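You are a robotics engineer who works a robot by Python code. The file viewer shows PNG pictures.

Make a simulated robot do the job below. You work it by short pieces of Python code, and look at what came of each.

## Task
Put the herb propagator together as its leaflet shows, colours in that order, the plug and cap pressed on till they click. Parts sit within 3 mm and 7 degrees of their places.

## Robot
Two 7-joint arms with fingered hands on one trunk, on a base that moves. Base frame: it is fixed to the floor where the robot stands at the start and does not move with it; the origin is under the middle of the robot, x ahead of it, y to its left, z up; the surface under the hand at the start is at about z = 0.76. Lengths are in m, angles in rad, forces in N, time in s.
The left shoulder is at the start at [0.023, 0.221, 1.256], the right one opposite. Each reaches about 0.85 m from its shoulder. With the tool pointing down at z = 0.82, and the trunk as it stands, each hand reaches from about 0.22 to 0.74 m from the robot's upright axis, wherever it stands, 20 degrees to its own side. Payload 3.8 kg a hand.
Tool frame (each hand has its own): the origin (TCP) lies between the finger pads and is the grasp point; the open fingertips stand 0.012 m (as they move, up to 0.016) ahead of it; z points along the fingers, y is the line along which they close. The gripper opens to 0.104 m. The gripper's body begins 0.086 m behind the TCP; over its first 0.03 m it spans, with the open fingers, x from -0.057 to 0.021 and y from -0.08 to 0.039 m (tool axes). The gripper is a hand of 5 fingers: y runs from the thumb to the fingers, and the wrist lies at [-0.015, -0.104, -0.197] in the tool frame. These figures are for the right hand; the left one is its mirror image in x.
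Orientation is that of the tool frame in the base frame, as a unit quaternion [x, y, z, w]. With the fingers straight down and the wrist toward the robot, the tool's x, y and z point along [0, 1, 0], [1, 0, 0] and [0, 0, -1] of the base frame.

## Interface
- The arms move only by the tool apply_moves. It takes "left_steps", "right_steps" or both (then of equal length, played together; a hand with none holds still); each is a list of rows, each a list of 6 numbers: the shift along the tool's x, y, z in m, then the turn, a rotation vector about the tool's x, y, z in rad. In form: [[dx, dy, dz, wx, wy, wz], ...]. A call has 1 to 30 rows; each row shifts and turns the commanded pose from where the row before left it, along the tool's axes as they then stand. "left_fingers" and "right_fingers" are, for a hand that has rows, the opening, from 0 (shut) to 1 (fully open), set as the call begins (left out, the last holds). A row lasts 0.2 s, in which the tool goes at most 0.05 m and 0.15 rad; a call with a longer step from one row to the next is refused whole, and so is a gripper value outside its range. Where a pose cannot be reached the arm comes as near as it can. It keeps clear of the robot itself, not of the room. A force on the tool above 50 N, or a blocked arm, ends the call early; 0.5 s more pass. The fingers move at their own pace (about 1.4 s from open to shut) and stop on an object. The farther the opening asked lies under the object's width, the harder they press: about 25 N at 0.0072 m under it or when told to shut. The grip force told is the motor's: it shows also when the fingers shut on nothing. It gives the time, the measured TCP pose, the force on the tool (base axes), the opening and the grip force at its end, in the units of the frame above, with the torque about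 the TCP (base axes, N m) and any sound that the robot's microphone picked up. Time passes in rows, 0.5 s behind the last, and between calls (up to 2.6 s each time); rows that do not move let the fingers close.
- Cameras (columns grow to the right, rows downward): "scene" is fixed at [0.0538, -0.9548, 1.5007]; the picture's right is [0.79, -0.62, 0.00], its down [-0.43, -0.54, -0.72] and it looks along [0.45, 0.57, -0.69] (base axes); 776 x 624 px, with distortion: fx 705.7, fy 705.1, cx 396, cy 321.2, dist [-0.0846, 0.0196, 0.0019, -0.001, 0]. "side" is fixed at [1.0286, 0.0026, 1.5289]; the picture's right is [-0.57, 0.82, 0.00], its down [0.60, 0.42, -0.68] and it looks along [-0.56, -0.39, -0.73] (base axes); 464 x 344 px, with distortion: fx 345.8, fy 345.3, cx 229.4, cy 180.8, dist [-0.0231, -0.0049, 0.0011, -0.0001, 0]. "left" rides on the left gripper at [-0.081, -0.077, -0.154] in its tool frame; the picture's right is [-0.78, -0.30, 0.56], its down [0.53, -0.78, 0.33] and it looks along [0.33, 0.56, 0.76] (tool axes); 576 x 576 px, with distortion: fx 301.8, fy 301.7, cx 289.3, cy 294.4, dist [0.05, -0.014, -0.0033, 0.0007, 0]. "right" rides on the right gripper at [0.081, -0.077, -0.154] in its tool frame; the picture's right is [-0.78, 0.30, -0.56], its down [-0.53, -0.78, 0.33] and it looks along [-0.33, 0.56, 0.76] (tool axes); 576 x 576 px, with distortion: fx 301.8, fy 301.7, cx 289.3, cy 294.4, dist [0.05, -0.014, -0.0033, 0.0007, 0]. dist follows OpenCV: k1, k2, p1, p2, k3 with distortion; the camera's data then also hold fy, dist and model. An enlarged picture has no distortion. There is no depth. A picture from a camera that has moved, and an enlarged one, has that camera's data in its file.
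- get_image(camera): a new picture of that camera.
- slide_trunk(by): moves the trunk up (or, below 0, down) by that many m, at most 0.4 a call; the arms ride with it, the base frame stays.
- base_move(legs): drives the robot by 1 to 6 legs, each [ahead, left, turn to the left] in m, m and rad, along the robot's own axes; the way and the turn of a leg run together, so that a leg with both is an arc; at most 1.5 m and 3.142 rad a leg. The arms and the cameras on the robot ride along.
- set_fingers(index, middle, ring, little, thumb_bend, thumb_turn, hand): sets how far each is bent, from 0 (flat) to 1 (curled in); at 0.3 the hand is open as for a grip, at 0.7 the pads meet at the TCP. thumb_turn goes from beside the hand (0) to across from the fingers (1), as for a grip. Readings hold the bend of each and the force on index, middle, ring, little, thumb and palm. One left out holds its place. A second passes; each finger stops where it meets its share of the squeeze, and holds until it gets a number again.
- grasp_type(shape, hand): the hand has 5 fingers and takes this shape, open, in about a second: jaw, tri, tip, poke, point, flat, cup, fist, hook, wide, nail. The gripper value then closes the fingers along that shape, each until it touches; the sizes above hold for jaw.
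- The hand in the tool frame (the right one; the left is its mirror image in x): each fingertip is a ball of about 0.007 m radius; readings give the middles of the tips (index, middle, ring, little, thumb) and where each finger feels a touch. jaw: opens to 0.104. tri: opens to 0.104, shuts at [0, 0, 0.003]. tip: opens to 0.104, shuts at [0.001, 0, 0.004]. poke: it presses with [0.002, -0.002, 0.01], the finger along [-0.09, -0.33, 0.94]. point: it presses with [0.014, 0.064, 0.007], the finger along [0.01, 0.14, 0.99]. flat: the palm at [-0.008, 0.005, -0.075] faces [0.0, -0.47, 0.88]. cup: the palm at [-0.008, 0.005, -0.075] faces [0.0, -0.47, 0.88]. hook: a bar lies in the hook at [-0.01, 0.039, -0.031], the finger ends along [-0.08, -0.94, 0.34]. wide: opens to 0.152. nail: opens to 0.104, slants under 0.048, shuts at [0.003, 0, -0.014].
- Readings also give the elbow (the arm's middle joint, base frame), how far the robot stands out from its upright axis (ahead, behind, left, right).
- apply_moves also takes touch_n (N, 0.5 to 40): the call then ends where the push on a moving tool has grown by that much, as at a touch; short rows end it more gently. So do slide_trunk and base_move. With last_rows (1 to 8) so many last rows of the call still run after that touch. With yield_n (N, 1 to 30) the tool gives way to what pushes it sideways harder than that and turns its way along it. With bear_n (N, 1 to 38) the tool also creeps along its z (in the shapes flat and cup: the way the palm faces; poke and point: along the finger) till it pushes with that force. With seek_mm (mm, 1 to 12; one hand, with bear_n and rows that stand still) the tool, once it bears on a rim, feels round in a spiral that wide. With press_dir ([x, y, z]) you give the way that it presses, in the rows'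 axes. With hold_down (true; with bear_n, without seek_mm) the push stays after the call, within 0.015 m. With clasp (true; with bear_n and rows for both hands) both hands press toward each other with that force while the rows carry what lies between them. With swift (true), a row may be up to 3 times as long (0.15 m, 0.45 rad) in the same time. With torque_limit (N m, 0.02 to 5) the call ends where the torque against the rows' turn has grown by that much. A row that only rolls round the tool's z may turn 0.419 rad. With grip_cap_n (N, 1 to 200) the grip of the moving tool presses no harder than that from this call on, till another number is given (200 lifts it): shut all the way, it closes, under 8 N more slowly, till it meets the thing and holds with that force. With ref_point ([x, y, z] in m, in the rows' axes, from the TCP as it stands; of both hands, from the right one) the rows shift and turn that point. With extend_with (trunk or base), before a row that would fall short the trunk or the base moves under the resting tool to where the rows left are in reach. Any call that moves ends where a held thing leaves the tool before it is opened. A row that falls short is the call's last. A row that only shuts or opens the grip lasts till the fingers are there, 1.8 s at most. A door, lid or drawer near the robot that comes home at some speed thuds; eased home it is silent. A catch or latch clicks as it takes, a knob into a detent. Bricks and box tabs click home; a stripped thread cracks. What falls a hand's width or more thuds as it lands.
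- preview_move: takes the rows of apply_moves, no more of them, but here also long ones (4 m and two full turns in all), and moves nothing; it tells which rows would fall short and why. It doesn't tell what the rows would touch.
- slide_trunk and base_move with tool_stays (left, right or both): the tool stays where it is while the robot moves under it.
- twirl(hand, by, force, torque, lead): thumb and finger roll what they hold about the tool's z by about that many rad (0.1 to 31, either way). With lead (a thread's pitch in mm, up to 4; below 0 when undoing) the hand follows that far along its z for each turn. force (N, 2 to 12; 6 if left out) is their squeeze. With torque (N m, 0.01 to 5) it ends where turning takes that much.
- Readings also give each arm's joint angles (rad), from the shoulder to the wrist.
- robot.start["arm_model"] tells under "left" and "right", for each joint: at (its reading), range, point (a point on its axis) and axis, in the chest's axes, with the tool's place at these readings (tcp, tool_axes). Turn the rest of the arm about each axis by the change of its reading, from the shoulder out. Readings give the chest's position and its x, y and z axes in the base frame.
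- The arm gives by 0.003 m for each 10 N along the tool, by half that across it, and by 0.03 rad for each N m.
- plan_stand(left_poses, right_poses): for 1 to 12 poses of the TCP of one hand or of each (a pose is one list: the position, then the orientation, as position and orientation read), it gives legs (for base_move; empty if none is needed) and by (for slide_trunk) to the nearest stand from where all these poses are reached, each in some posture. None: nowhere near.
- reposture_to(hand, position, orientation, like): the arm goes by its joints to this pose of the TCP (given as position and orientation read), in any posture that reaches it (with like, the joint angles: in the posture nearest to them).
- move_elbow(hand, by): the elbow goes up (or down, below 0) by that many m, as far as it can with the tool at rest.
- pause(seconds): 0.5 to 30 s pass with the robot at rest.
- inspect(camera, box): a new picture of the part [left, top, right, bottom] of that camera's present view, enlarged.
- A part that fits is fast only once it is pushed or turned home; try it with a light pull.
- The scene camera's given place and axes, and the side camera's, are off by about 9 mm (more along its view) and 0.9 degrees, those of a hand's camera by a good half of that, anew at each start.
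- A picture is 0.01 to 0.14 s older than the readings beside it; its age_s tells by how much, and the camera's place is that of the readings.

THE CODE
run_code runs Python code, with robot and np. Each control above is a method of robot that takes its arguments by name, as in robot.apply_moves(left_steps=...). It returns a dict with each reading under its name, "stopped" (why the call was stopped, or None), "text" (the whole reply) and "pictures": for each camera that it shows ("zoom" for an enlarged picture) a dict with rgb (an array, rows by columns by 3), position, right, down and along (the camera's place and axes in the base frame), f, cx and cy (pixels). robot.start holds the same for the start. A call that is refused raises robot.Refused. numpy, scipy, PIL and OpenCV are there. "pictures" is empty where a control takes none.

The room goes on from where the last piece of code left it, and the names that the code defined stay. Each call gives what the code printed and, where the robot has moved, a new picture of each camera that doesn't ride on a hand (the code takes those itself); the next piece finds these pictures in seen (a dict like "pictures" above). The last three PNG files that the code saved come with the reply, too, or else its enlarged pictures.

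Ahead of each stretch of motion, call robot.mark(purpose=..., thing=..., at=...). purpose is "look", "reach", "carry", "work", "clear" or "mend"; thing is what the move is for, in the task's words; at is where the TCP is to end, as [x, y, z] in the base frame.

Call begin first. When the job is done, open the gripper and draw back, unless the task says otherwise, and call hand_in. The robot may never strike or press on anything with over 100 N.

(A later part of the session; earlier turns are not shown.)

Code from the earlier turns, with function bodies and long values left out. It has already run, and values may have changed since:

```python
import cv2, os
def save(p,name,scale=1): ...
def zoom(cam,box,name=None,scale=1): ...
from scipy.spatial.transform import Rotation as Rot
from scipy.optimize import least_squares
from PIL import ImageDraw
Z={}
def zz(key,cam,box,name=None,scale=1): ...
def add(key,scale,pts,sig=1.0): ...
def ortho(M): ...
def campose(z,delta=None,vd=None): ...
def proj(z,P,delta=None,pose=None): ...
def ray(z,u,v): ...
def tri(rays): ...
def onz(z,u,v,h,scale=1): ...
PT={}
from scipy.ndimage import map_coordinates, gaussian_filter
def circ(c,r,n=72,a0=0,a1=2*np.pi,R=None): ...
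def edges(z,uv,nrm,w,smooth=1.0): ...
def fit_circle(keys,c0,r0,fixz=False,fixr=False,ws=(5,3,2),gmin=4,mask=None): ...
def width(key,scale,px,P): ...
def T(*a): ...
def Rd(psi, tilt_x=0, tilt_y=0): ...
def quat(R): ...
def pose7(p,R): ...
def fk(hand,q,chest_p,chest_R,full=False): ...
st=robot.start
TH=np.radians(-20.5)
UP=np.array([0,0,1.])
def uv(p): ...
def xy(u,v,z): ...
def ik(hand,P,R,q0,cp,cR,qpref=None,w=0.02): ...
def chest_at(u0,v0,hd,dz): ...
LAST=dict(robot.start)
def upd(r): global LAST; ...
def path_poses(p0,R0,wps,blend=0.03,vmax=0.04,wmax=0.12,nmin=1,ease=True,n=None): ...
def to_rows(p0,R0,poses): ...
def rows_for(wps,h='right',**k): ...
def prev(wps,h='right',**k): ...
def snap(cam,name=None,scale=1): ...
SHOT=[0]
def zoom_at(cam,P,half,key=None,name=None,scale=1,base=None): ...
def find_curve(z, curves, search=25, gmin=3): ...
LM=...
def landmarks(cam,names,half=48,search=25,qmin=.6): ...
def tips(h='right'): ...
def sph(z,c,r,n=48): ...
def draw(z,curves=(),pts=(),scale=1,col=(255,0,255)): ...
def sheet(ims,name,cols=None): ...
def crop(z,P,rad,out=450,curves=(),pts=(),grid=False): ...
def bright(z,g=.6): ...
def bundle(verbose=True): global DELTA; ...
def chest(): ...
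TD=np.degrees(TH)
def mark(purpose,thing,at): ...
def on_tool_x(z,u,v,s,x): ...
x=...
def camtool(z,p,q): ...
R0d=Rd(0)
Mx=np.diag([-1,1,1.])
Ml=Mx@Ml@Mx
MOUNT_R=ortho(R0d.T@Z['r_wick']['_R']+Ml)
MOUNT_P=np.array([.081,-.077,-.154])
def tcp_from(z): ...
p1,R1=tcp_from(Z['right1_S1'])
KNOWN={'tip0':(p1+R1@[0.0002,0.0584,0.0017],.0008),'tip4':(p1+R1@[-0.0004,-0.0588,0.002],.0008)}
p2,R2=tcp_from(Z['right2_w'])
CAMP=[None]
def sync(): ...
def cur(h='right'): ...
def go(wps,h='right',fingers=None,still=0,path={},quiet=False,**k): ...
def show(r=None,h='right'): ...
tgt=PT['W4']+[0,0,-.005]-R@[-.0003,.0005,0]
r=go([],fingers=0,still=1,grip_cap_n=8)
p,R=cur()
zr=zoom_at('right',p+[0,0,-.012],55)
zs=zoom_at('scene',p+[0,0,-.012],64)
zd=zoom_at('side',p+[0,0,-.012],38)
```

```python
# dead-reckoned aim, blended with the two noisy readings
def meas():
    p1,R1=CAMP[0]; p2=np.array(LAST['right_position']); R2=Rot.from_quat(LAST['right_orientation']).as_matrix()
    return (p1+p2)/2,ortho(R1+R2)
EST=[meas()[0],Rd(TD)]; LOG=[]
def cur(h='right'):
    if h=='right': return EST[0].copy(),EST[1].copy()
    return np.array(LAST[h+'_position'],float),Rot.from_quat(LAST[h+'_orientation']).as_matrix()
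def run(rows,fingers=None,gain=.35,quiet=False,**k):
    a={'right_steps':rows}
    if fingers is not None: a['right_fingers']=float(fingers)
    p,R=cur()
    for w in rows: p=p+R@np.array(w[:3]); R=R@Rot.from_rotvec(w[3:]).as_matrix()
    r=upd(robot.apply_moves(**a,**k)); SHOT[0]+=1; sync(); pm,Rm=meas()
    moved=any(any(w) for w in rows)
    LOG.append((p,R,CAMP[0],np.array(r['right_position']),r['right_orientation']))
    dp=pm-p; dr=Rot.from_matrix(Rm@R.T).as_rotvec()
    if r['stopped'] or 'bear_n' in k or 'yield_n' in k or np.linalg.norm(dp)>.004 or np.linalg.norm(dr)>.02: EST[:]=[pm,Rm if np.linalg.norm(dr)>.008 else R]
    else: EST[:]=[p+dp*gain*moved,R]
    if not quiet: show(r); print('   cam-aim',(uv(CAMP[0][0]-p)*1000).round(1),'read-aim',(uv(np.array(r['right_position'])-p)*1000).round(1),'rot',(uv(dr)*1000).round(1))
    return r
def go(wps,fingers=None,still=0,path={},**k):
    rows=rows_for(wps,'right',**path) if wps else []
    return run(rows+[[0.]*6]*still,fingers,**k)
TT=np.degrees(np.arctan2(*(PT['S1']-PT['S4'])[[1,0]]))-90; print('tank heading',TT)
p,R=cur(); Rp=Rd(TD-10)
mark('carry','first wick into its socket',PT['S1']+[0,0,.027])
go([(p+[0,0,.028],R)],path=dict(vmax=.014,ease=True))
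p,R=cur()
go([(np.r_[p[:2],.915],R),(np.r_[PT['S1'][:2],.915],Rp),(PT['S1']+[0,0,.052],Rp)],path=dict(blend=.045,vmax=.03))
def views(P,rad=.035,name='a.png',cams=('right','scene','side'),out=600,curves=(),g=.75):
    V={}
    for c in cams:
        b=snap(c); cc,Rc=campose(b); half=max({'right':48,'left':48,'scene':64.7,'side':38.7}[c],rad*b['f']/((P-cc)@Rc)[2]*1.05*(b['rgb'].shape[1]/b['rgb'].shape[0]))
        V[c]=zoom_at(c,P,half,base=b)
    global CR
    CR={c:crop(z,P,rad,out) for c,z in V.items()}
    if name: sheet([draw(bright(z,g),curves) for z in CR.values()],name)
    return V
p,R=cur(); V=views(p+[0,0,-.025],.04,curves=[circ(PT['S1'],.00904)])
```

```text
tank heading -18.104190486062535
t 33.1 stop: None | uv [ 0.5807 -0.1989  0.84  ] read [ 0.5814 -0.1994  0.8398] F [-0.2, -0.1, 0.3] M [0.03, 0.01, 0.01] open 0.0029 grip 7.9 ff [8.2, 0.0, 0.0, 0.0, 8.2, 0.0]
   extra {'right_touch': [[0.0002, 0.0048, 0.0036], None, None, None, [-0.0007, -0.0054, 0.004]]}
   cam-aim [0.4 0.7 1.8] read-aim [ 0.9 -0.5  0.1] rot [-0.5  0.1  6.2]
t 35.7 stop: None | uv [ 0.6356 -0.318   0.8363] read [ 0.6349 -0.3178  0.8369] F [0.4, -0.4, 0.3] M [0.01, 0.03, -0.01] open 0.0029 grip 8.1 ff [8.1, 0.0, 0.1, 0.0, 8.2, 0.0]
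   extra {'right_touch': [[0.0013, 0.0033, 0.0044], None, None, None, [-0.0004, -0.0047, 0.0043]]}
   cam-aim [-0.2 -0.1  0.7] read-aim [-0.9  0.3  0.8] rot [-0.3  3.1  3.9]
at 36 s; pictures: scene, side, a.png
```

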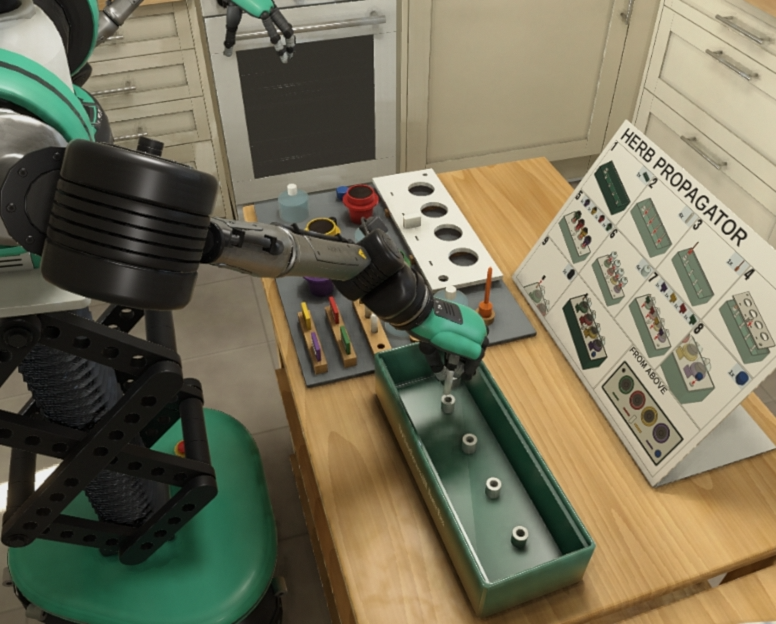

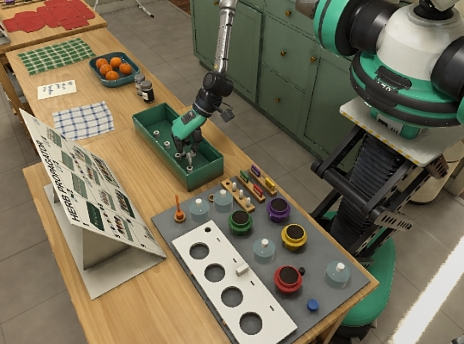

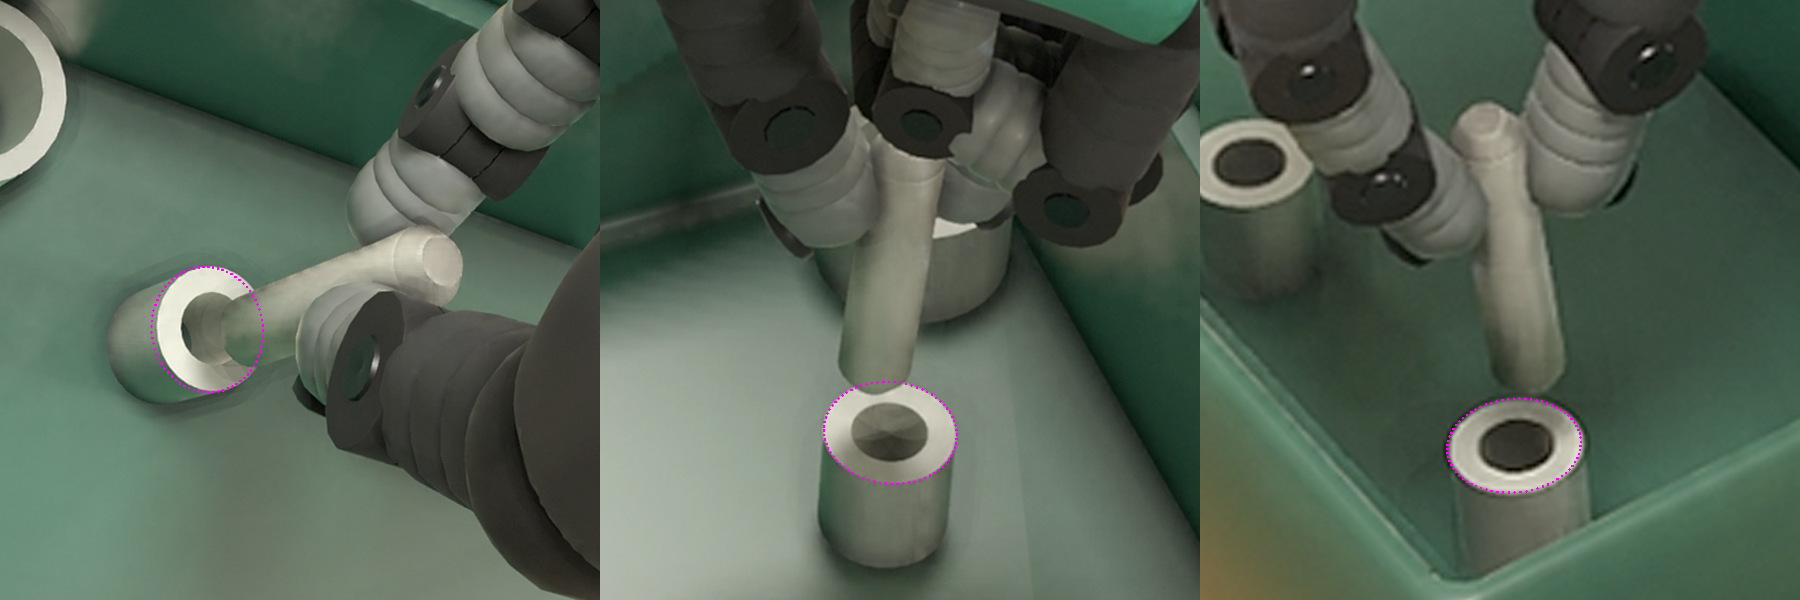

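```python
def Rax(x): return Rot.from_rotvec([x[3],x[4],x[5] if len(x)>5 else 0]).as_matrix()
def revolve(profile,n=48): return np.vstack([circ([0,0,s],r,n) for s,r in profile])
def hull(z,pts):
    u=proj(z,pts); h=cv2.convexHull(u.astype(np.float32),returnPoints=False).ravel(); v=u[h]
    e=np.roll(v,-1,0)-v; L=np.linalg.norm(e,axis=1); ok=L>1e-6; v,e,L=v[ok],e[ok],L[ok]; n=np.c_[e[:,1],-e[:,0]]/L[:,None]
    if ((v-v.mean(0))*n).sum()<0: n=-n
    return v,e,L,n
def outline(z,pts,step=5):
    v,e,L,n=hull(z,pts); S=np.r_[0,np.cumsum(L)]; s=np.arange(0,S[-1],step); i=np.searchsorted(S,s,side='right')-1
    return v[i]+e[i]*((s-S[i])/L[i])[:,None],n[i]
def fit_solid(Vs,model,x0,free,ws=(10,6,4,3),masks={},prior=None,loops={},gmin=2.0):
    # model(x)->list of convex point sets (world); loops[cam](x)->list of closed curves seen whole
    x=np.array(x0,float)
    for w in ws:
        D=[];E=[]
        for c,z in Vs.items():
            for j,pts in enumerate(model(x)):
                u,n=outline(z,pts); e,g,ok=edges(z,u,n,w,1.5); ok&=g>gmin
                if c in masks: ok&=masks[c](u,j)
                if ok.sum(): D.append((z,j,e[ok]))
            if c in loops:
                for j,cv_ in enumerate(loops[c](x)):
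                    u=proj(z,cv_); tg=np.roll(u,-1,0)-np.roll(u,1,0); n=np.c_[tg[:,1],-tg[:,0]]; n/=np.linalg.norm(n,axis=1)[:,None]
                    e,g,ok=edges(z,u,n,w,1.5); ok&=g>gmin; E.append((c,z,j,e,n,ok))
        def res(pp):
            y=x.copy(); y[free]=pp; M=model(y); r=[]
            for z,j,e in D:
                v,_,_,n=hull(z,M[j]); r.append((e@n.T-(v*n).sum(1)).max(1))
            for c,z,j,e,n,ok in E: r.append(((proj(z,loops[c](y)[j])-e)*n).sum(1)[ok])
            if prior: r.append(prior(y))
            return np.concatenate(r)
        s=least_squares(res,x[free],loss='cauchy',f_scale=max(.8,w/4),x_scale=1e-3,diff_step=None); x[free]=s.x
    print('fit: inliers',np.mean(np.abs(s.fun)<1.2).round(2),len(s.fun))
    return x
def show_fit(Vs,sets,name='a.png',loops=(),g=.75):
    ims=[]
    for c,z in Vs.items():
        im=draw(bright(z,g),loops,col=(0,255,255)); d=ImageDraw.Draw(im)
        for pts in sets:
            for u,v in outline(z,pts,7)[0]+.5: d.ellipse([u-.8,v-.8,u+.8,v+.8],fill=(255,0,255))
        ims.append(im)
    sheet(ims,name)
def register(z,curves,search=15):
    d,q,sc=find_curve(z,curves,search); print('register',z['cam'],d.round(1),round(q,2))
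    if q>.3: z['cx']+=d[0]; z['cy']+=d[1]
    return d
for c in CR: register(CR[c],[circ(PT['S1'],.00904)])
def tri_px(**k): return tri([ray(CR[c],*px) for c,px in k.items()])
top=tri_px(right=(442,260),side=(284,121)); bot=tri_px(right=(243,333),scene=(272,375),side=(328,376))
print(uv(top),uv(bot),np.linalg.norm(top-bot))
def wick(x,L=None):
    L=x[6] if L is None else L
    return [revolve([(0,.003),(-.0035,.00495),(-L+.0035,.00495),(-L,.003)])@Rax(x).T+x[:3]]
a=(top-bot)/np.linalg.norm(top-bot)
x0=np.r_[top,-a[1],a[0],0,.047]
x=fit_solid(CR,wick,x0,[0,1,2,3,4,6],ws=(7,4,3),masks=dict(scene=lambda u,j:u[:,1]>250,side=lambda u,j:(u[:,1]>250)|(u[:,1]<125),right=lambda u,j:(u[:,0]<295)|(u[:,0]>410)|(u[:,1]<280)))
a=Rax(x)[:,2]; B=x[:3]-a*x[6]; print(x,'axis',uv(a),'bottom-socket',uv(B-PT['S1'])*1000)
show_fit(CR,wick(x))
```

```text
register right [ 5.4 -0.8] 0.69
register scene [-0.8 -0.5] 0.89
register side [2.2 0.6] 1.0
Traceback (most recent call last):
  File "code30", line 51, in <module>
    print(uv(top),uv(bot),np.linalg.norm(top-bot))
          ~~^^^^^
  File "code11", line 23, in uv
    def uv(p): return np.array([p@U,p@V,p[2]])
                                    ~^~
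ValueError: matmul: Input operand 1 does not have enough dimensions (has 0, gufunc core with signature (n?,k),(k,m?)->(n?,m?) requires 1)
at 36 s; pictures: none, as the robot has not moved
```

```python
VW=V; V=np.array([-np.sin(TH),np.cos(TH),0])
print(uv(top),uv(bot),np.linalg.norm(top-bot))
def wick(x,L=None):
    L=x[6] if L is None else L
    return [revolve([(0,.003),(-.0035,.00495),(-L+.0035,.00495),(-L,.003)])@Rax(x).T+x[:3]]
a=(top-bot)/np.linalg.norm(top-bot)
x0=np.r_[top,-a[1],a[0],0,.047]
x=fit_solid(CR,wick,x0,[0,1,2,3,4,6],ws=(7,4,3),masks=dict(scene=lambda u,j:u[:,1]>250,side=lambda u,j:(u[:,1]>250)|(u[:,1]<125),right=lambda u,j:(u[:,0]<295)|(u[:,0]>410)|(u[:,1]<280)))
a=Rax(x)[:,2]; B=x[:3]-a*x[6]; print(x,'axis',uv(a),'bottom-socket',uv(B-PT['S1'])*1000)
show_fit(CR,wick(x))
```

```text
[ 0.6352 -0.3185  0.8431] [ 0.633  -0.3174  0.7961] 0.04699311388242071
fit: inliers 0.86 232
[ 0.4832 -0.5207  0.8435  0.0389  0.031   0.      0.0485] axis [ 0.0427 -0.0256  0.9988] bottom-socket [-2.8525  0.7855 10.9595]
at 36 s; pictures: a.png
```

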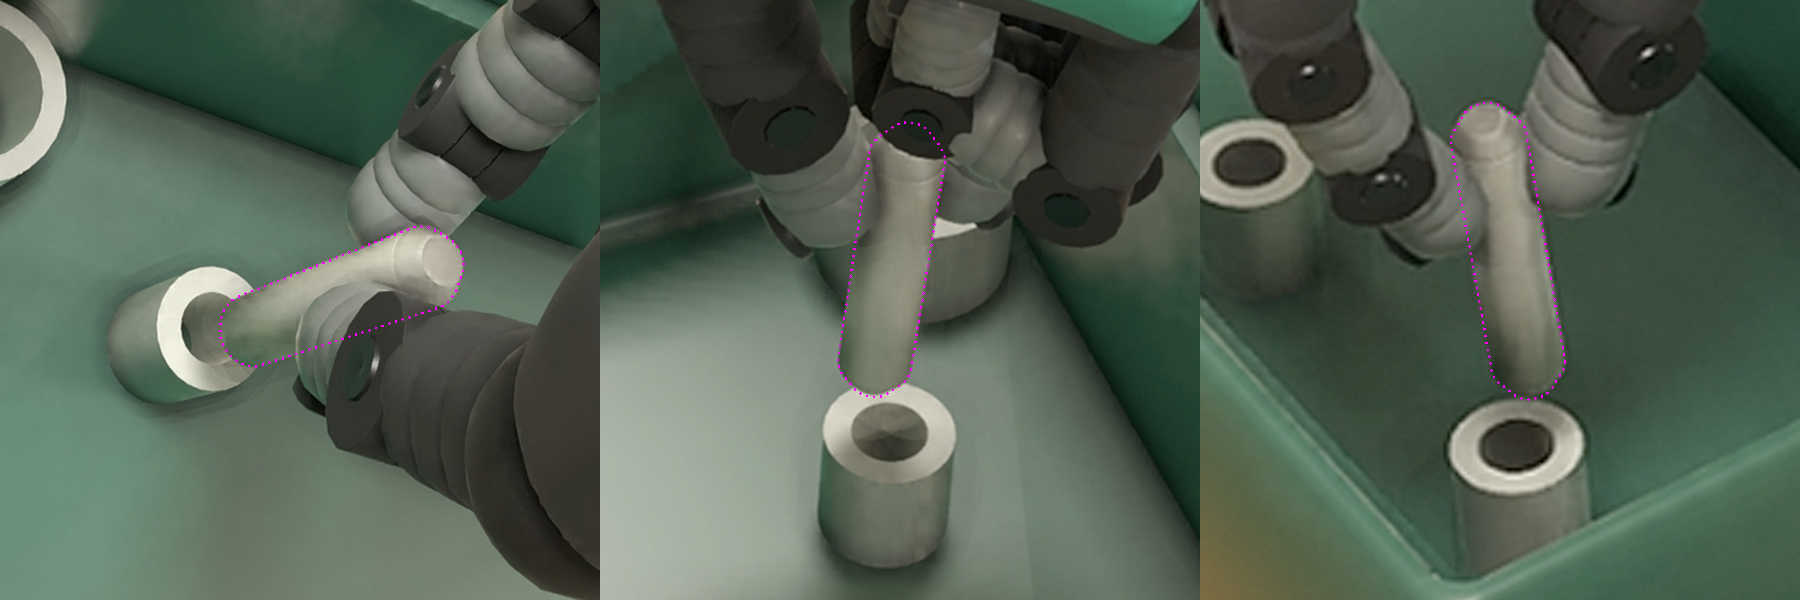

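```python
def upright(a):
    w=np.cross(a,UP); s=np.linalg.norm(w); return Rot.from_rotvec(w/s*np.arcsin(s) if s>1e-9 else np.zeros(3)).as_matrix()
def placed(B,Q,target):
    p,R=cur(); return target+Q@(p-B),Q@R
Q=upright(a)
pa,Ra=placed(B,Q,PT['S1']+[0,0,.002])
mark('carry','first wick into its socket',pa-[0,0,.018])
go([(pa,Ra)],path=dict(n=3,ease=False))
r=go([(pa-[0,0,.021],Ra)],path=dict(n=7,ease=False),touch_n=3.5)
print(r['text'][:300])
p,R=cur(); VW=views(p+[0,0,-.02],.04,curves=[circ(PT['S1'],.00904)])
```

```text
t 36.7 stop: None | uv [ 0.6366 -0.3172  0.8271] read [ 0.6372 -0.3159  0.8265] F [-0.7, 0.1, -0.2] M [0.03, -0.03, -0.02] open 0.0029 grip 8.6 ff [8.2, 0.0, 0.0, 0.1, 8.0, 0.0]
   extra {'right_touch': [[0.0006, 0.0038, 0.0033], None, None, None, [-0.0001, -0.0043, 0.0046]]}
   cam-aim [-0.8  1.  -0.9] read-aim [ 0.5  1.9 -1. ] rot [ 0.7 -2.5  2. ]
t 38.9 stop: stopped in row 7 (right hand): the force on the tool changed by as much as was asked; the commanded pose now lies on the row's line, as far along as the tool got | uv [ 0.636  -0.3167  0.8067] read [ 0.6364 -0.3165  0.8059] F [0.4, 0.9, 1.8] M [-0.01, 0.03, -0.02] open 0.0028 grip 8.0 ff [8.5, 0.0, 0.0, 0.0, 9.0, 0.1]
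   extra {'right_touch': [[0.0012, 0.0041, 0.0036], None, None, None, [0.0004, -0.0042, 0.0033]], 'stopped in row 7 (right hand)': "the force on the tool changed by as much as was asked; the commanded pose now lies on the row's line, as far along as the tool got"}
   cam-aim [-1.1  0.9  1. ] read-aim [-0.2  1.3 -0.6] rot [ 0.5 -4.9  3.9]
t: 38.9
left_position: [0.6529, 0.2348, 0.9602]
left_orientation: [0.942, 0.335, -0.001, 0.002]
left_contact_force: [0.8, -0.3, 0.0]
left_moment: [0.03, 0.01, 0.0]
left_opening: 0.104
left_grip_force: 0.1
left_shape: jaw
left_bend: [0.3, 0.3, 0.3, 0.3, 0.3, 0.97]
left_finger forces: [0.0, 0.1, 0.0,
at 39 s; pictures: scene, side, a.png
```

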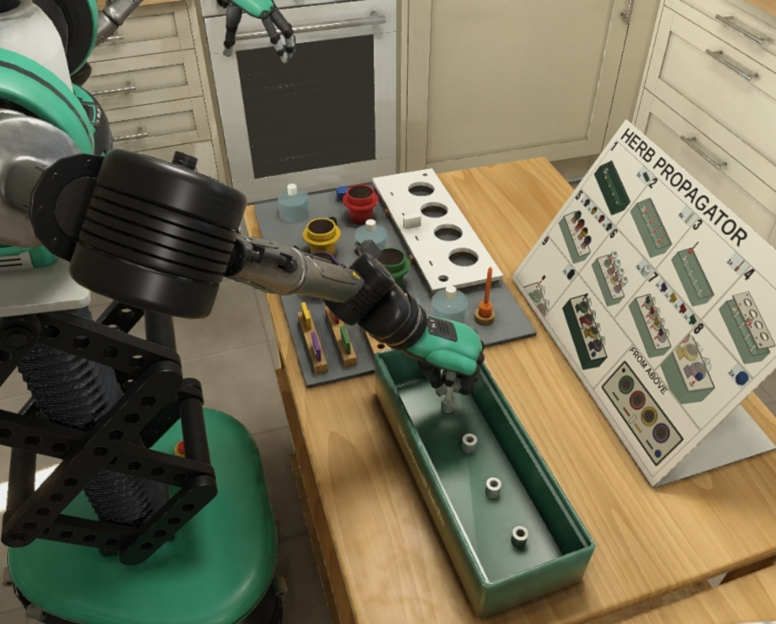

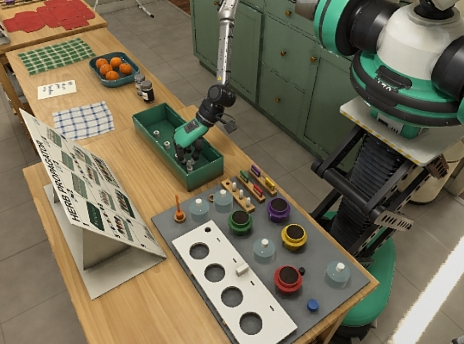

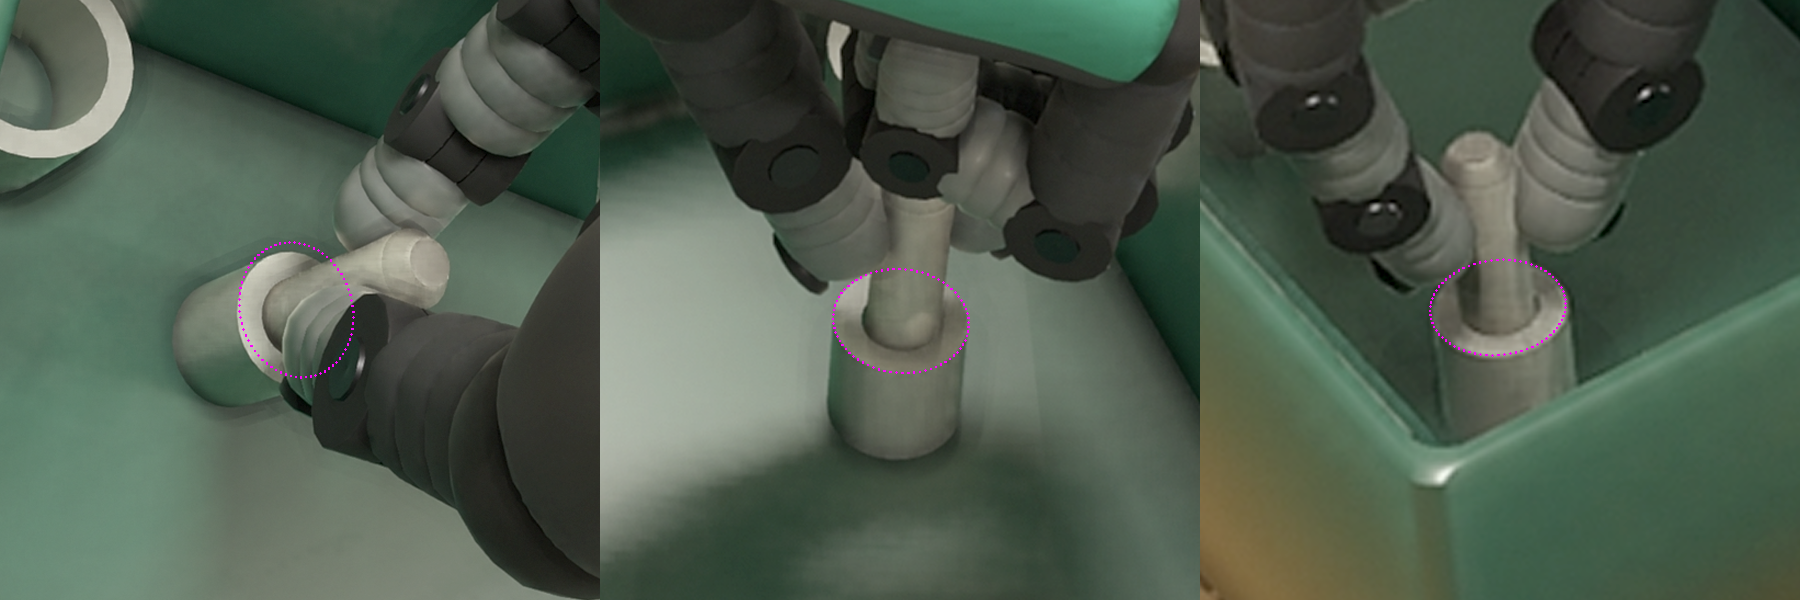

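```python
p,R=cur()
mark('clear','first wick',p+[0,0,.06])
go([],fingers=.17,still=1)
Rg=Rd(TD-20); g=PT['W3']+[0,0,-.005]+Rg@[0,.0003,0]
mark('reach','second wick',g)
go([(np.r_[p[:2],.885],R),(np.r_[g[:2],.885],Rg),(g,Rg)],path=dict(blend=.035,vmax=.03))
print(LAST['right_fingertips'])
tp=tips(); VW=views(g+[0,0,-.008],.03,curves=[circ(PT['W3'],.003)]+[circ(tp[i],.0003) for i in(0,4)])
zoom_at('scene',PT['S1']+[0,0,.01],64.7,name='b.png');
```

```text
t 40.6 stop: None | uv [ 0.636  -0.3167  0.8067] read [ 0.6372 -0.3171  0.8056] F [-0.2, -0.6, -0.2] M [-0.01, -0.01, 0.03] open 0.0174 grip 0.1 ff [0.1, 0.0, 0.0, 0.0, 0.0, 0.0]
   extra {'left_mean force': [-0.04, 0.03, -0.17], 'right_mean force': [0.04, 0.16, 0.65]}
   cam-aim [ 0.4 -0.7  0.5] read-aim [ 1.2 -0.5 -1.1] rot [ 1.9 -4.6  3.8]
t 43.6 stop: None | uv [ 0.5789 -0.1664  0.8133] read [ 0.5792 -0.1664  0.8122] F [0.6, -1.5, -0.6] M [0.0, 0.01, 0.02] open 0.0174 grip 0.0 ff [0.1, 0.0, 0.0, 0.0, 0.0, 0.0]
   cam-aim [ 0.2 -1.3  1.4] read-aim [ 0.4 -0.3 -1. ] rot [1.2 4.9 4.7]
[[0.0016, 0.0151, 0.0036], [-0.0089, -0.0022, -0.0484], [-0.0251, -0.0069, -0.056], [-0.0365, -0.0095, -0.0607], [0.0015, -0.0166, 0.0028]]
at 44 s; pictures: scene, side, a.png, b.png
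```

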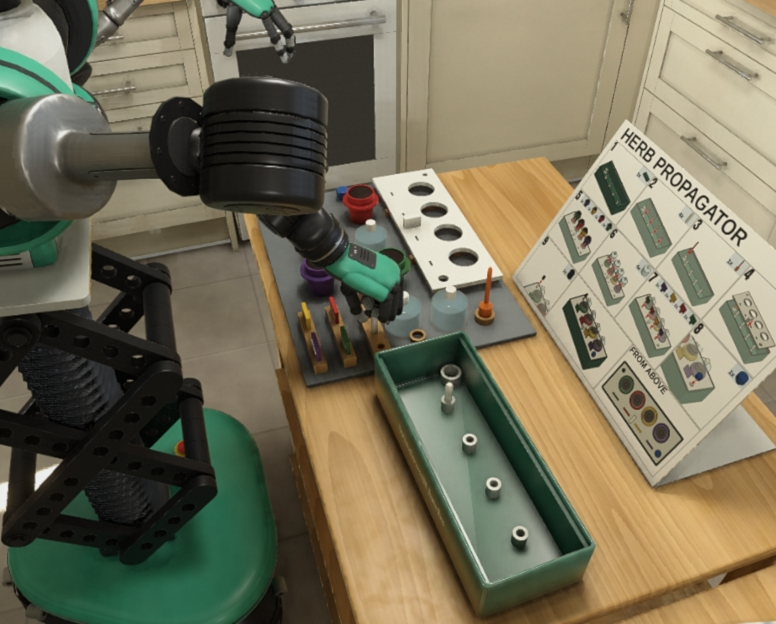

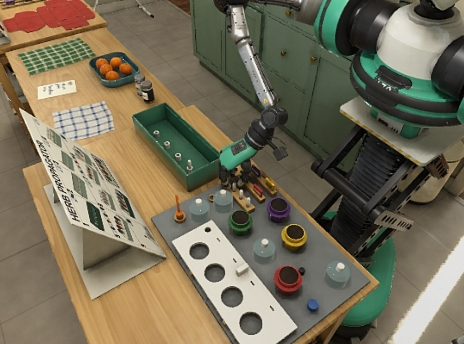

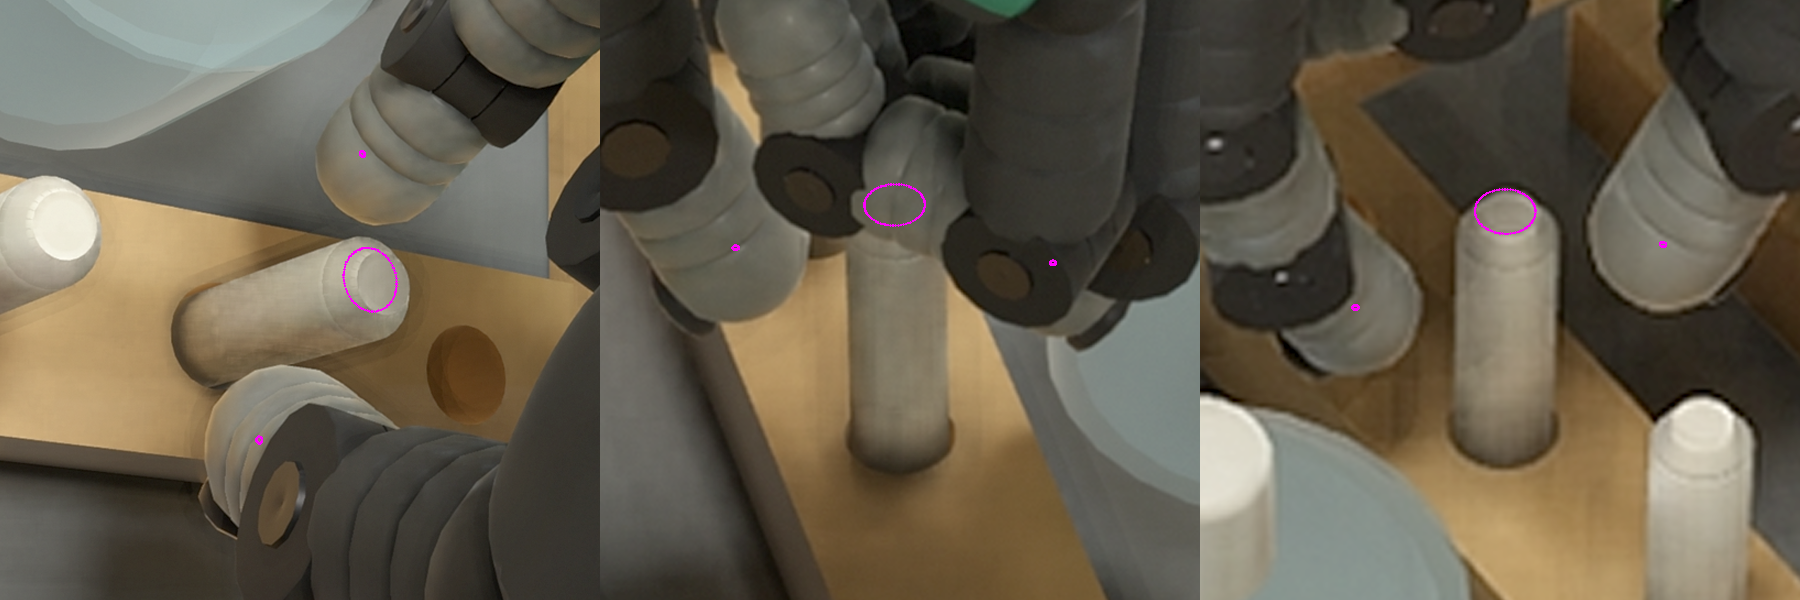

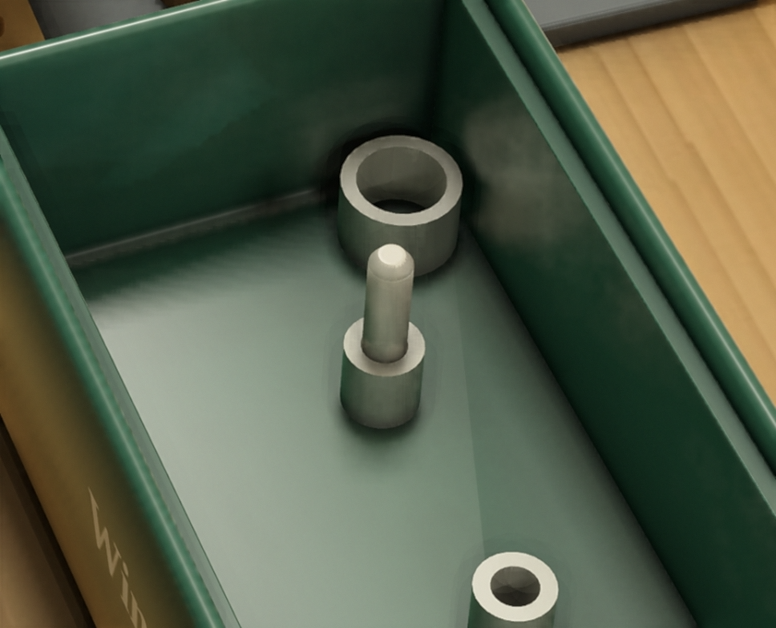

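```python
def refit(names,cams=('scene','side'),search=10):
    out={}
    for n in names:
        rs=[];s=''
        for c in cams:
            z=zoom_at(c,PT[n],{'scene':64.7,'side':38.7,'right':48}[c]); d,q,sc=find_curve(z,[circ(PT[n],r) for r in LM[n]],search); s+=f' {c} {d.round(1)} q{q:.2f}'
            if q>.5:
                c_,d_=ray(z,*(proj(z,PT[n])+d)); rs.append((c_+d_*(PT[n][2]-c_[2])/d_[2],z['f']**2))
        if rs: out[n]=sum(p*w for p,w in rs)/sum(w for p,w in rs); print(n,s,(uv(out[n]-PT[n])*1000).round(2))
        else: print(n,s)
    return out
o=refit(['SF','S2','S3','S4'])
def carry_wick(S,thing,psi):
    go([],fingers=0,still=1,grip_cap_n=8)
    p,R=cur(); Rp=Rd(psi)
    mark('carry',thing,S+[0,0,.023])
    go([(p+[0,0,.03],R),(np.r_[p[:2],.915],R),(np.r_[S[:2],.915],Rp),(S+[0,0,.051],Rp)],path=dict(blend=.04,vmax=.03))
def fit_wick(Sn):
    p,R=cur(); views(p+[0,0,-.025],.04,name=None)
    for c in CR: register(CR[c],[circ(PT[Sn],.00904)],20)
    masks=dict(scene=lambda u,j:u[:,1]>250,side=lambda u,j:(u[:,1]>250)|(u[:,1]<125),right=lambda u,j:(u[:,0]<295)|(u[:,0]>410)|(u[:,1]<280))
    G={c:np.gradient(gaussian_filter(z['rgb'].astype(float),(2.5,2.5,0)),axis=(0,1)) for c,z in CR.items()}
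    best=[]
    for ax in np.linspace(-.1,.1,9):
      for ay in np.linspace(-.1,.1,9):
       for dx in(-.001,0,.001):
        for dy in(-.001,0,.001):
            x=np.r_[0,0,0,ax,ay,0,.0485]; x[:3]=p+[dx,dy,-.004]+Rax(x)[:,2]*.01; sc=0
            for c,z in CR.items():
                u,n=outline(z,wick(x)[0],10); m=masks[c](u,0); u=np.clip(u[m].round().astype(int),0,599); n=n[m]
                sc+=np.minimum(np.linalg.norm(G[c][1][u[:,1],u[:,0]]*n[:,:1]+G[c][0][u[:,1],u[:,0]]*n[:,1:],axis=1),6).mean()
            best.append((sc,x))
    x0=max(best,key=lambda b:b[0])[1]
    x=fit_solid(CR,wick,x0,[0,1,2,3,4],ws=(8,5,3),masks=masks)
    a=Rax(x)[:,2]; B=x[:3]-a*x[6]; print('axis',uv(a),'bottom-socket',uv(B-PT[Sn])*1000)
    show_fit(CR,wick(x),loops=[circ(PT[Sn],.00904)]); return B,a
```

```text
SF  scene [-0.4 -0.2] q1.00 side [-8.8 -9.6] q0.09 [-0.06  0.09  0.  ]
S2  scene [0.  0.2] q1.00 side [0.4 0.5] q1.00 [-0.01  0.06  0.  ]
S3  scene [0.2 0.5] q1.00 side [0.1 0.3] q1.00 [ 0.01 -0.05 -0.  ]
S4  scene [ 0.  -0.1] q1.00 side [0.1 0. ] q1.00 [-0.    0.03  0.  ]
at 44 s; pictures: 154_zoom.png, 156_zoom.png, 158_zoom.png
```

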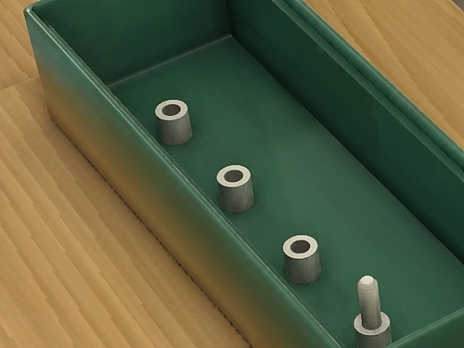

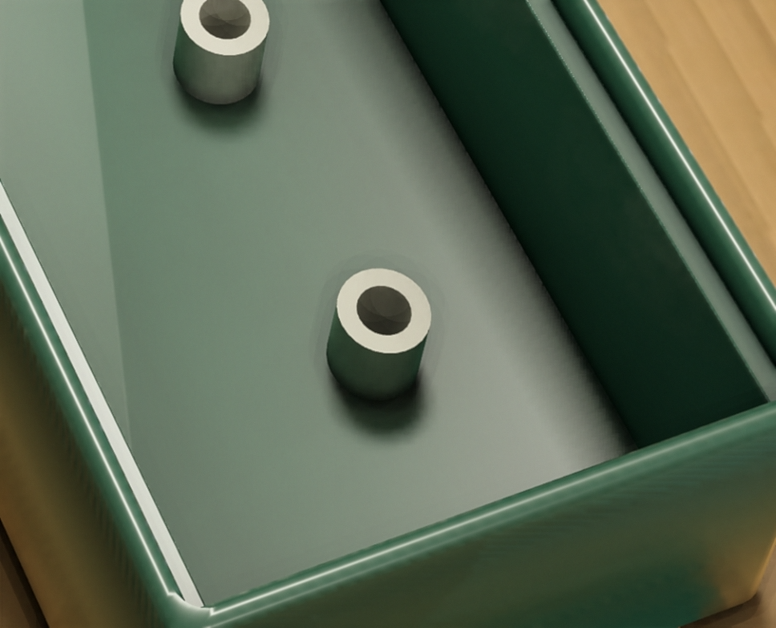

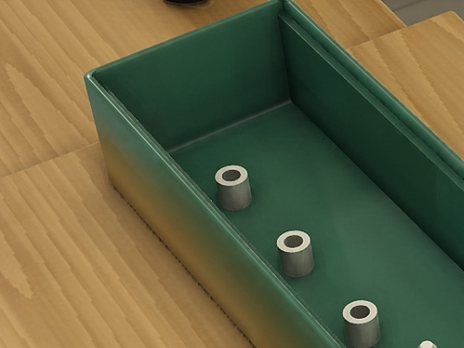

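```python
carry_wick(PT['S2'],'second wick into its socket',TD-15)
B,a=fit_wick('S2')
```

```text
t 44.9 stop: None | uv [ 0.5789 -0.1664  0.8133] read [ 0.5786 -0.1663  0.8125] F [0.8, 0.6, 0.1] M [-0.05, -0.05, -0.02] open 0.0038 grip 8.3 ff [8.6, 0.1, 0.0, 0.0, 8.3, 0.0]
   extra {'left_mean force': [-0.03, -0.01, 0.18], 'right_mean force': [0.08, 0.07, 0.11], 'right_touch': [[0.0013, 0.0037, 0.0045], None, None, None, [0.0012, -0.0062, 0.0031]]}
   cam-aim [-0.3 -0.8  1.5] read-aim [-0.3  0.1 -0.8] rot [1.3 4.6 4.5]
t 48.3 stop: None | uv [ 0.6393 -0.3882  0.8354] read [ 0.6404 -0.3881  0.8359] F [0.0, 0.4, -0.4] M [0.0, 0.0, 0.04] open 0.0002 grip 8.0 ff [9.0, 0.1, 0.0, 0.1, 9.0, 0.0]
   extra {'right_touch': [[0.0012, 0.0042, 0.0052], None, None, None, [-0.0003, -0.006, 0.0023]]}
   cam-aim [ 1.8 -0.8  1.2] read-aim [ 1.7 -0.1  0.8] rot [ 3.1 -2.9 -0.6]
register right [ 5.6 -1.7] 0.81
register scene [ 0.3 -0.5] 0.83
register side [1.3 1.9] 0.86
fit: inliers 0.9 223
axis [-0.002  -0.0166  0.9999] bottom-socket [0.303  0.841  7.6348]
at 48 s; pictures: scene, side, a.png
```

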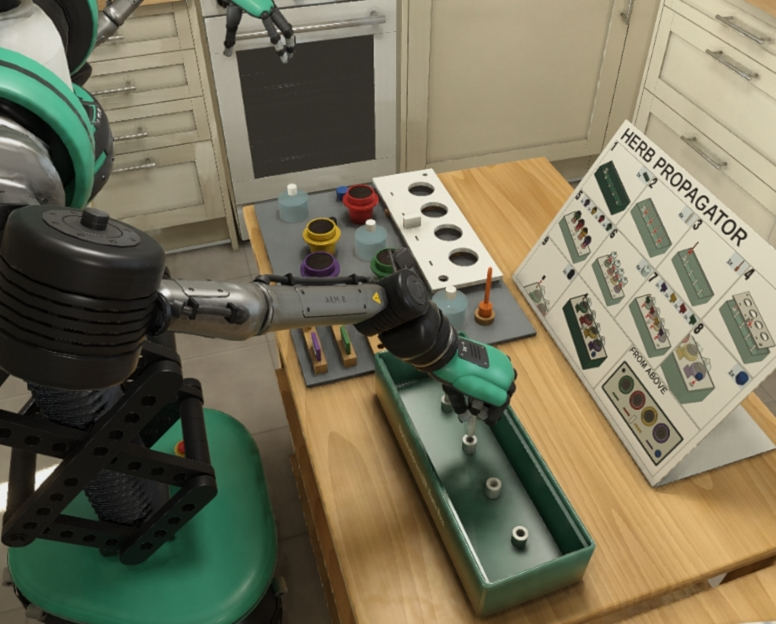

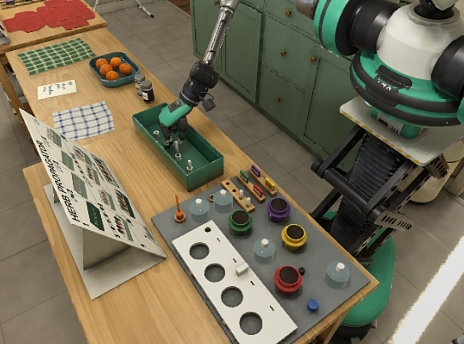

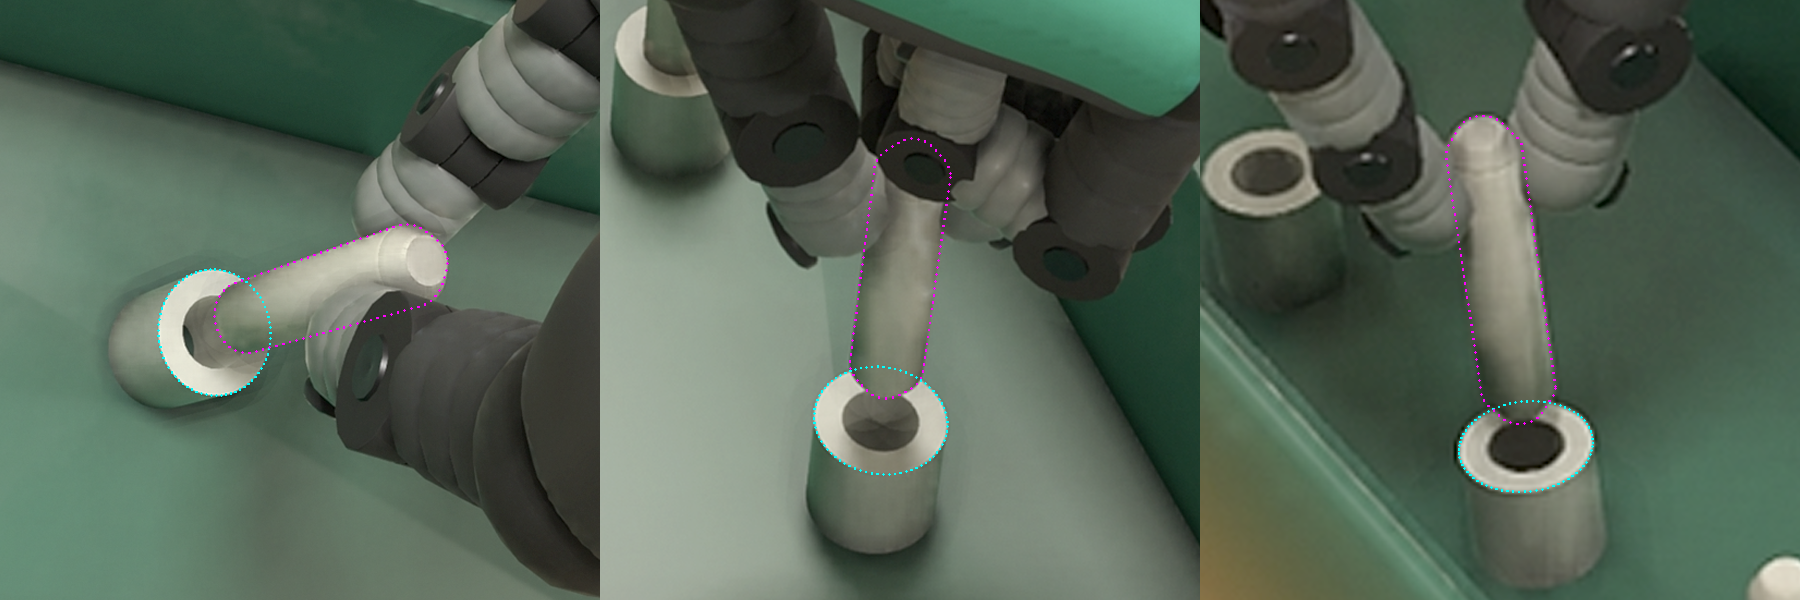

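```python
def insert(B,Q,target,depth,touch=3.5,n0=2,gap=.002,step=.004):
    pa,Ra=placed(B,Q,target+[0,0,gap]); p,R=cur()
    n1=int(np.ceil((depth+gap)/step))
    poses=path_poses(p,R,[(pa,Ra)],n=n0,ease=False)+[(pa-UP*(depth+gap)*(i+1)/n1,Ra) for i in range(n1)]
    r=run(to_rows(p,R,poses),touch_n=touch); d=pa[2]-gap-cur()[0][2]; print('depth in',round(d*1000,1)); return d
def next_wick(n,psi,old,thing):
    p,R=cur(); mark('clear',old,p+[0,0,.06])
    go([],fingers=.17,still=1,quiet=True)
    Rg=Rd(psi); g=PT[n]+[0,0,-.005]+Rg@[0,.0003,0]
    mark('reach',thing,g)
    go([(np.r_[p[:2],.885],R),(np.r_[g[:2],.885],Rg),(g,Rg)],path=dict(blend=.035,vmax=.034))
    tp=tips(); views(g+[0,0,-.008],.03,curves=[circ(PT[n],.003)]+[circ(tp[i],.0003) for i in(0,4)])
d=insert(B,upright(a),PT['S2'],.019)
if d>.015: next_wick('W2',TD+12,'second wick','third wick')
```

```text
t 50.2 stop: None | uv [ 0.6394 -0.3882  0.8089] read [ 0.6402 -0.3882  0.808 ] F [-0.8, -0.6, 3.3] M [-0.02, 0.0, -0.03] open 0.0003 grip 7.1 ff [9.1, 0.1, 0.1, 0.0, 9.4, 0.0]
   extra {'right_touch': [[0.0012, 0.0032, 0.0043], None, None, None, [0.0007, -0.0059, 0.0039]]}
   cam-aim [0.6 0.3 1.4] read-aim [ 1.1  0.1 -0.8] rot [ 7.  -0.6  0.3]
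depth in 18.9
t 55.0 stop: None | uv [ 0.5782 -0.1334  0.8135] read [ 0.5773 -0.1338  0.8133] F [0.5, 0.2, 0.1] M [0.01, 0.0, -0.02] open 0.0184 grip 0.0 ff [0.1, 0.1, 0.0, 0.0, 0.0, 0.0]
   cam-aim [-1.4 -2.1  1.7] read-aim [-1.4 -0.9  0.1] rot [-2.2 -1.8  1.8]
at 55 s; pictures: scene, side, a.png
```

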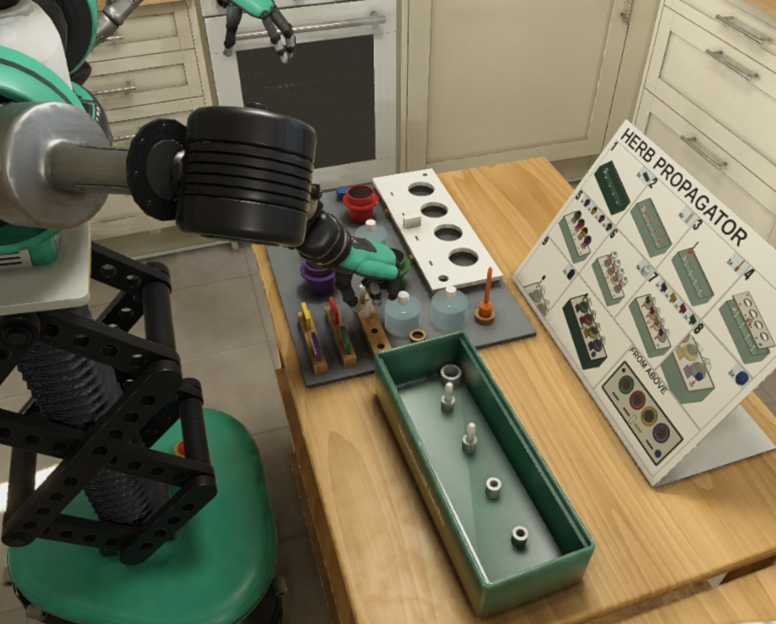

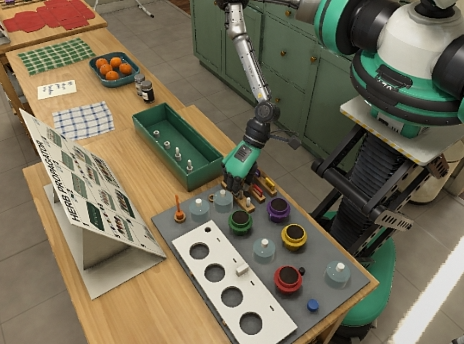

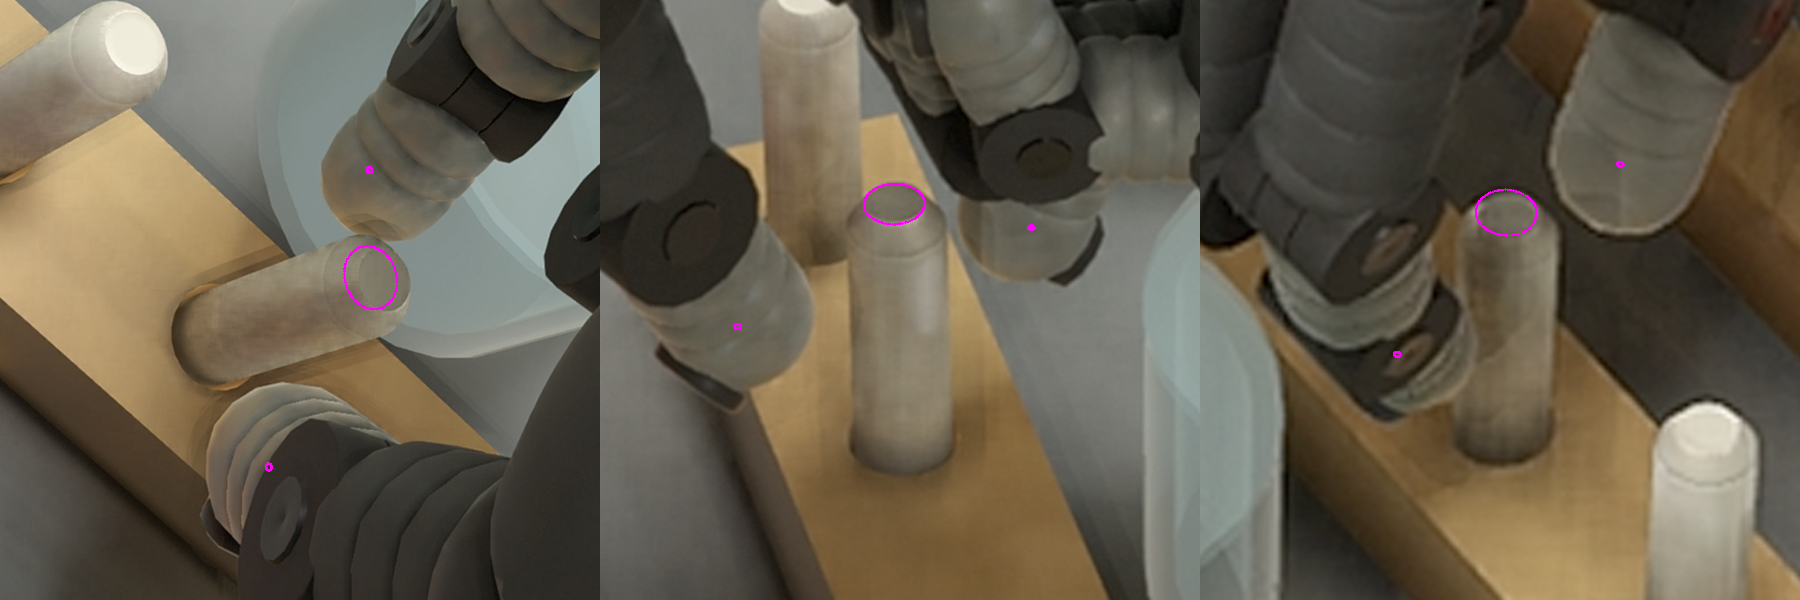

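```python
def carry_wick(S,thing,psi,fix=None):
    p,R=cur()
    if fix is None: go([],fingers=0,still=1,grip_cap_n=8)
    else: go([(p+fix,R)],fingers=0,still=3,grip_cap_n=8,path=dict(n=1))
    assert LAST['right_finger forces'][0]>4 and LAST['right_finger forces'][4]>4
    p,R=cur(); Rp=Rd(psi)
    mark('carry',thing,S+[0,0,.025])
    go([(p+[0,0,.03],R),(np.r_[p[:2],.915],R),(np.r_[S[:2],.915],Rp),(S+[0,0,.052],Rp)],path=dict(blend=.04,vmax=.034))
carry_wick(PT['S3'],'third wick into its socket',TD-12,fix=xy(.0011,.0006,0))
B,a=fit_wick('S3')
```

```text
t 56.3 stop: None | uv [ 0.5789 -0.133   0.8137] read [ 0.579  -0.1332  0.814 ] F [0.2, 0.6, 0.1] M [0.02, -0.08, 0.02] open 0.0076 grip 8.3 ff [7.3, 0.0, 0.0, 0.0, 7.0, 0.0]
   extra {'left_mean force': [-0.33, 0.05, 0.0], 'right_mean force': [0.04, -0.29, 0.11], 'right_touch': [[0.001, 0.0045, 0.0044], None, None, None, [-0.0003, -0.0064, 0.0018]]}
   cam-aim [-1.8 -0.6  0.7] read-aim [-0.3 -0.3  0.5] rot [-1.7 -1.   1.8]
t 60.2 stop: None | uv [ 0.6422 -0.4579  0.8356] read [ 0.6437 -0.4575  0.8345] F [-0.2, 0.2, 0.6] M [0.0, 0.0, 0.01] open 0.0065 grip 7.9 ff [7.2, 0.0, 0.0, 0.0, 7.2, 0.0]
   extra {'right_touch': [[0.0016, 0.0044, 0.0038], None, None, None, [0.0006, -0.0056, 0.003]]}
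   cam-aim [ 1.2  0.2 -1. ] read-aim [ 2.1  0.4 -1.6] rot [ 3.9 -1.9  4. ]
register right [-4.4  2.8] 0.81
register scene [0.2 0.5] 0.79
register side [0.4 0.2] 0.88
fit: inliers 0.82 227
axis [ 0.0099 -0.0039  0.9999] bottom-socket [0.7159 0.8102 7.7402]
at 60 s; pictures: scene, side, a.png
```

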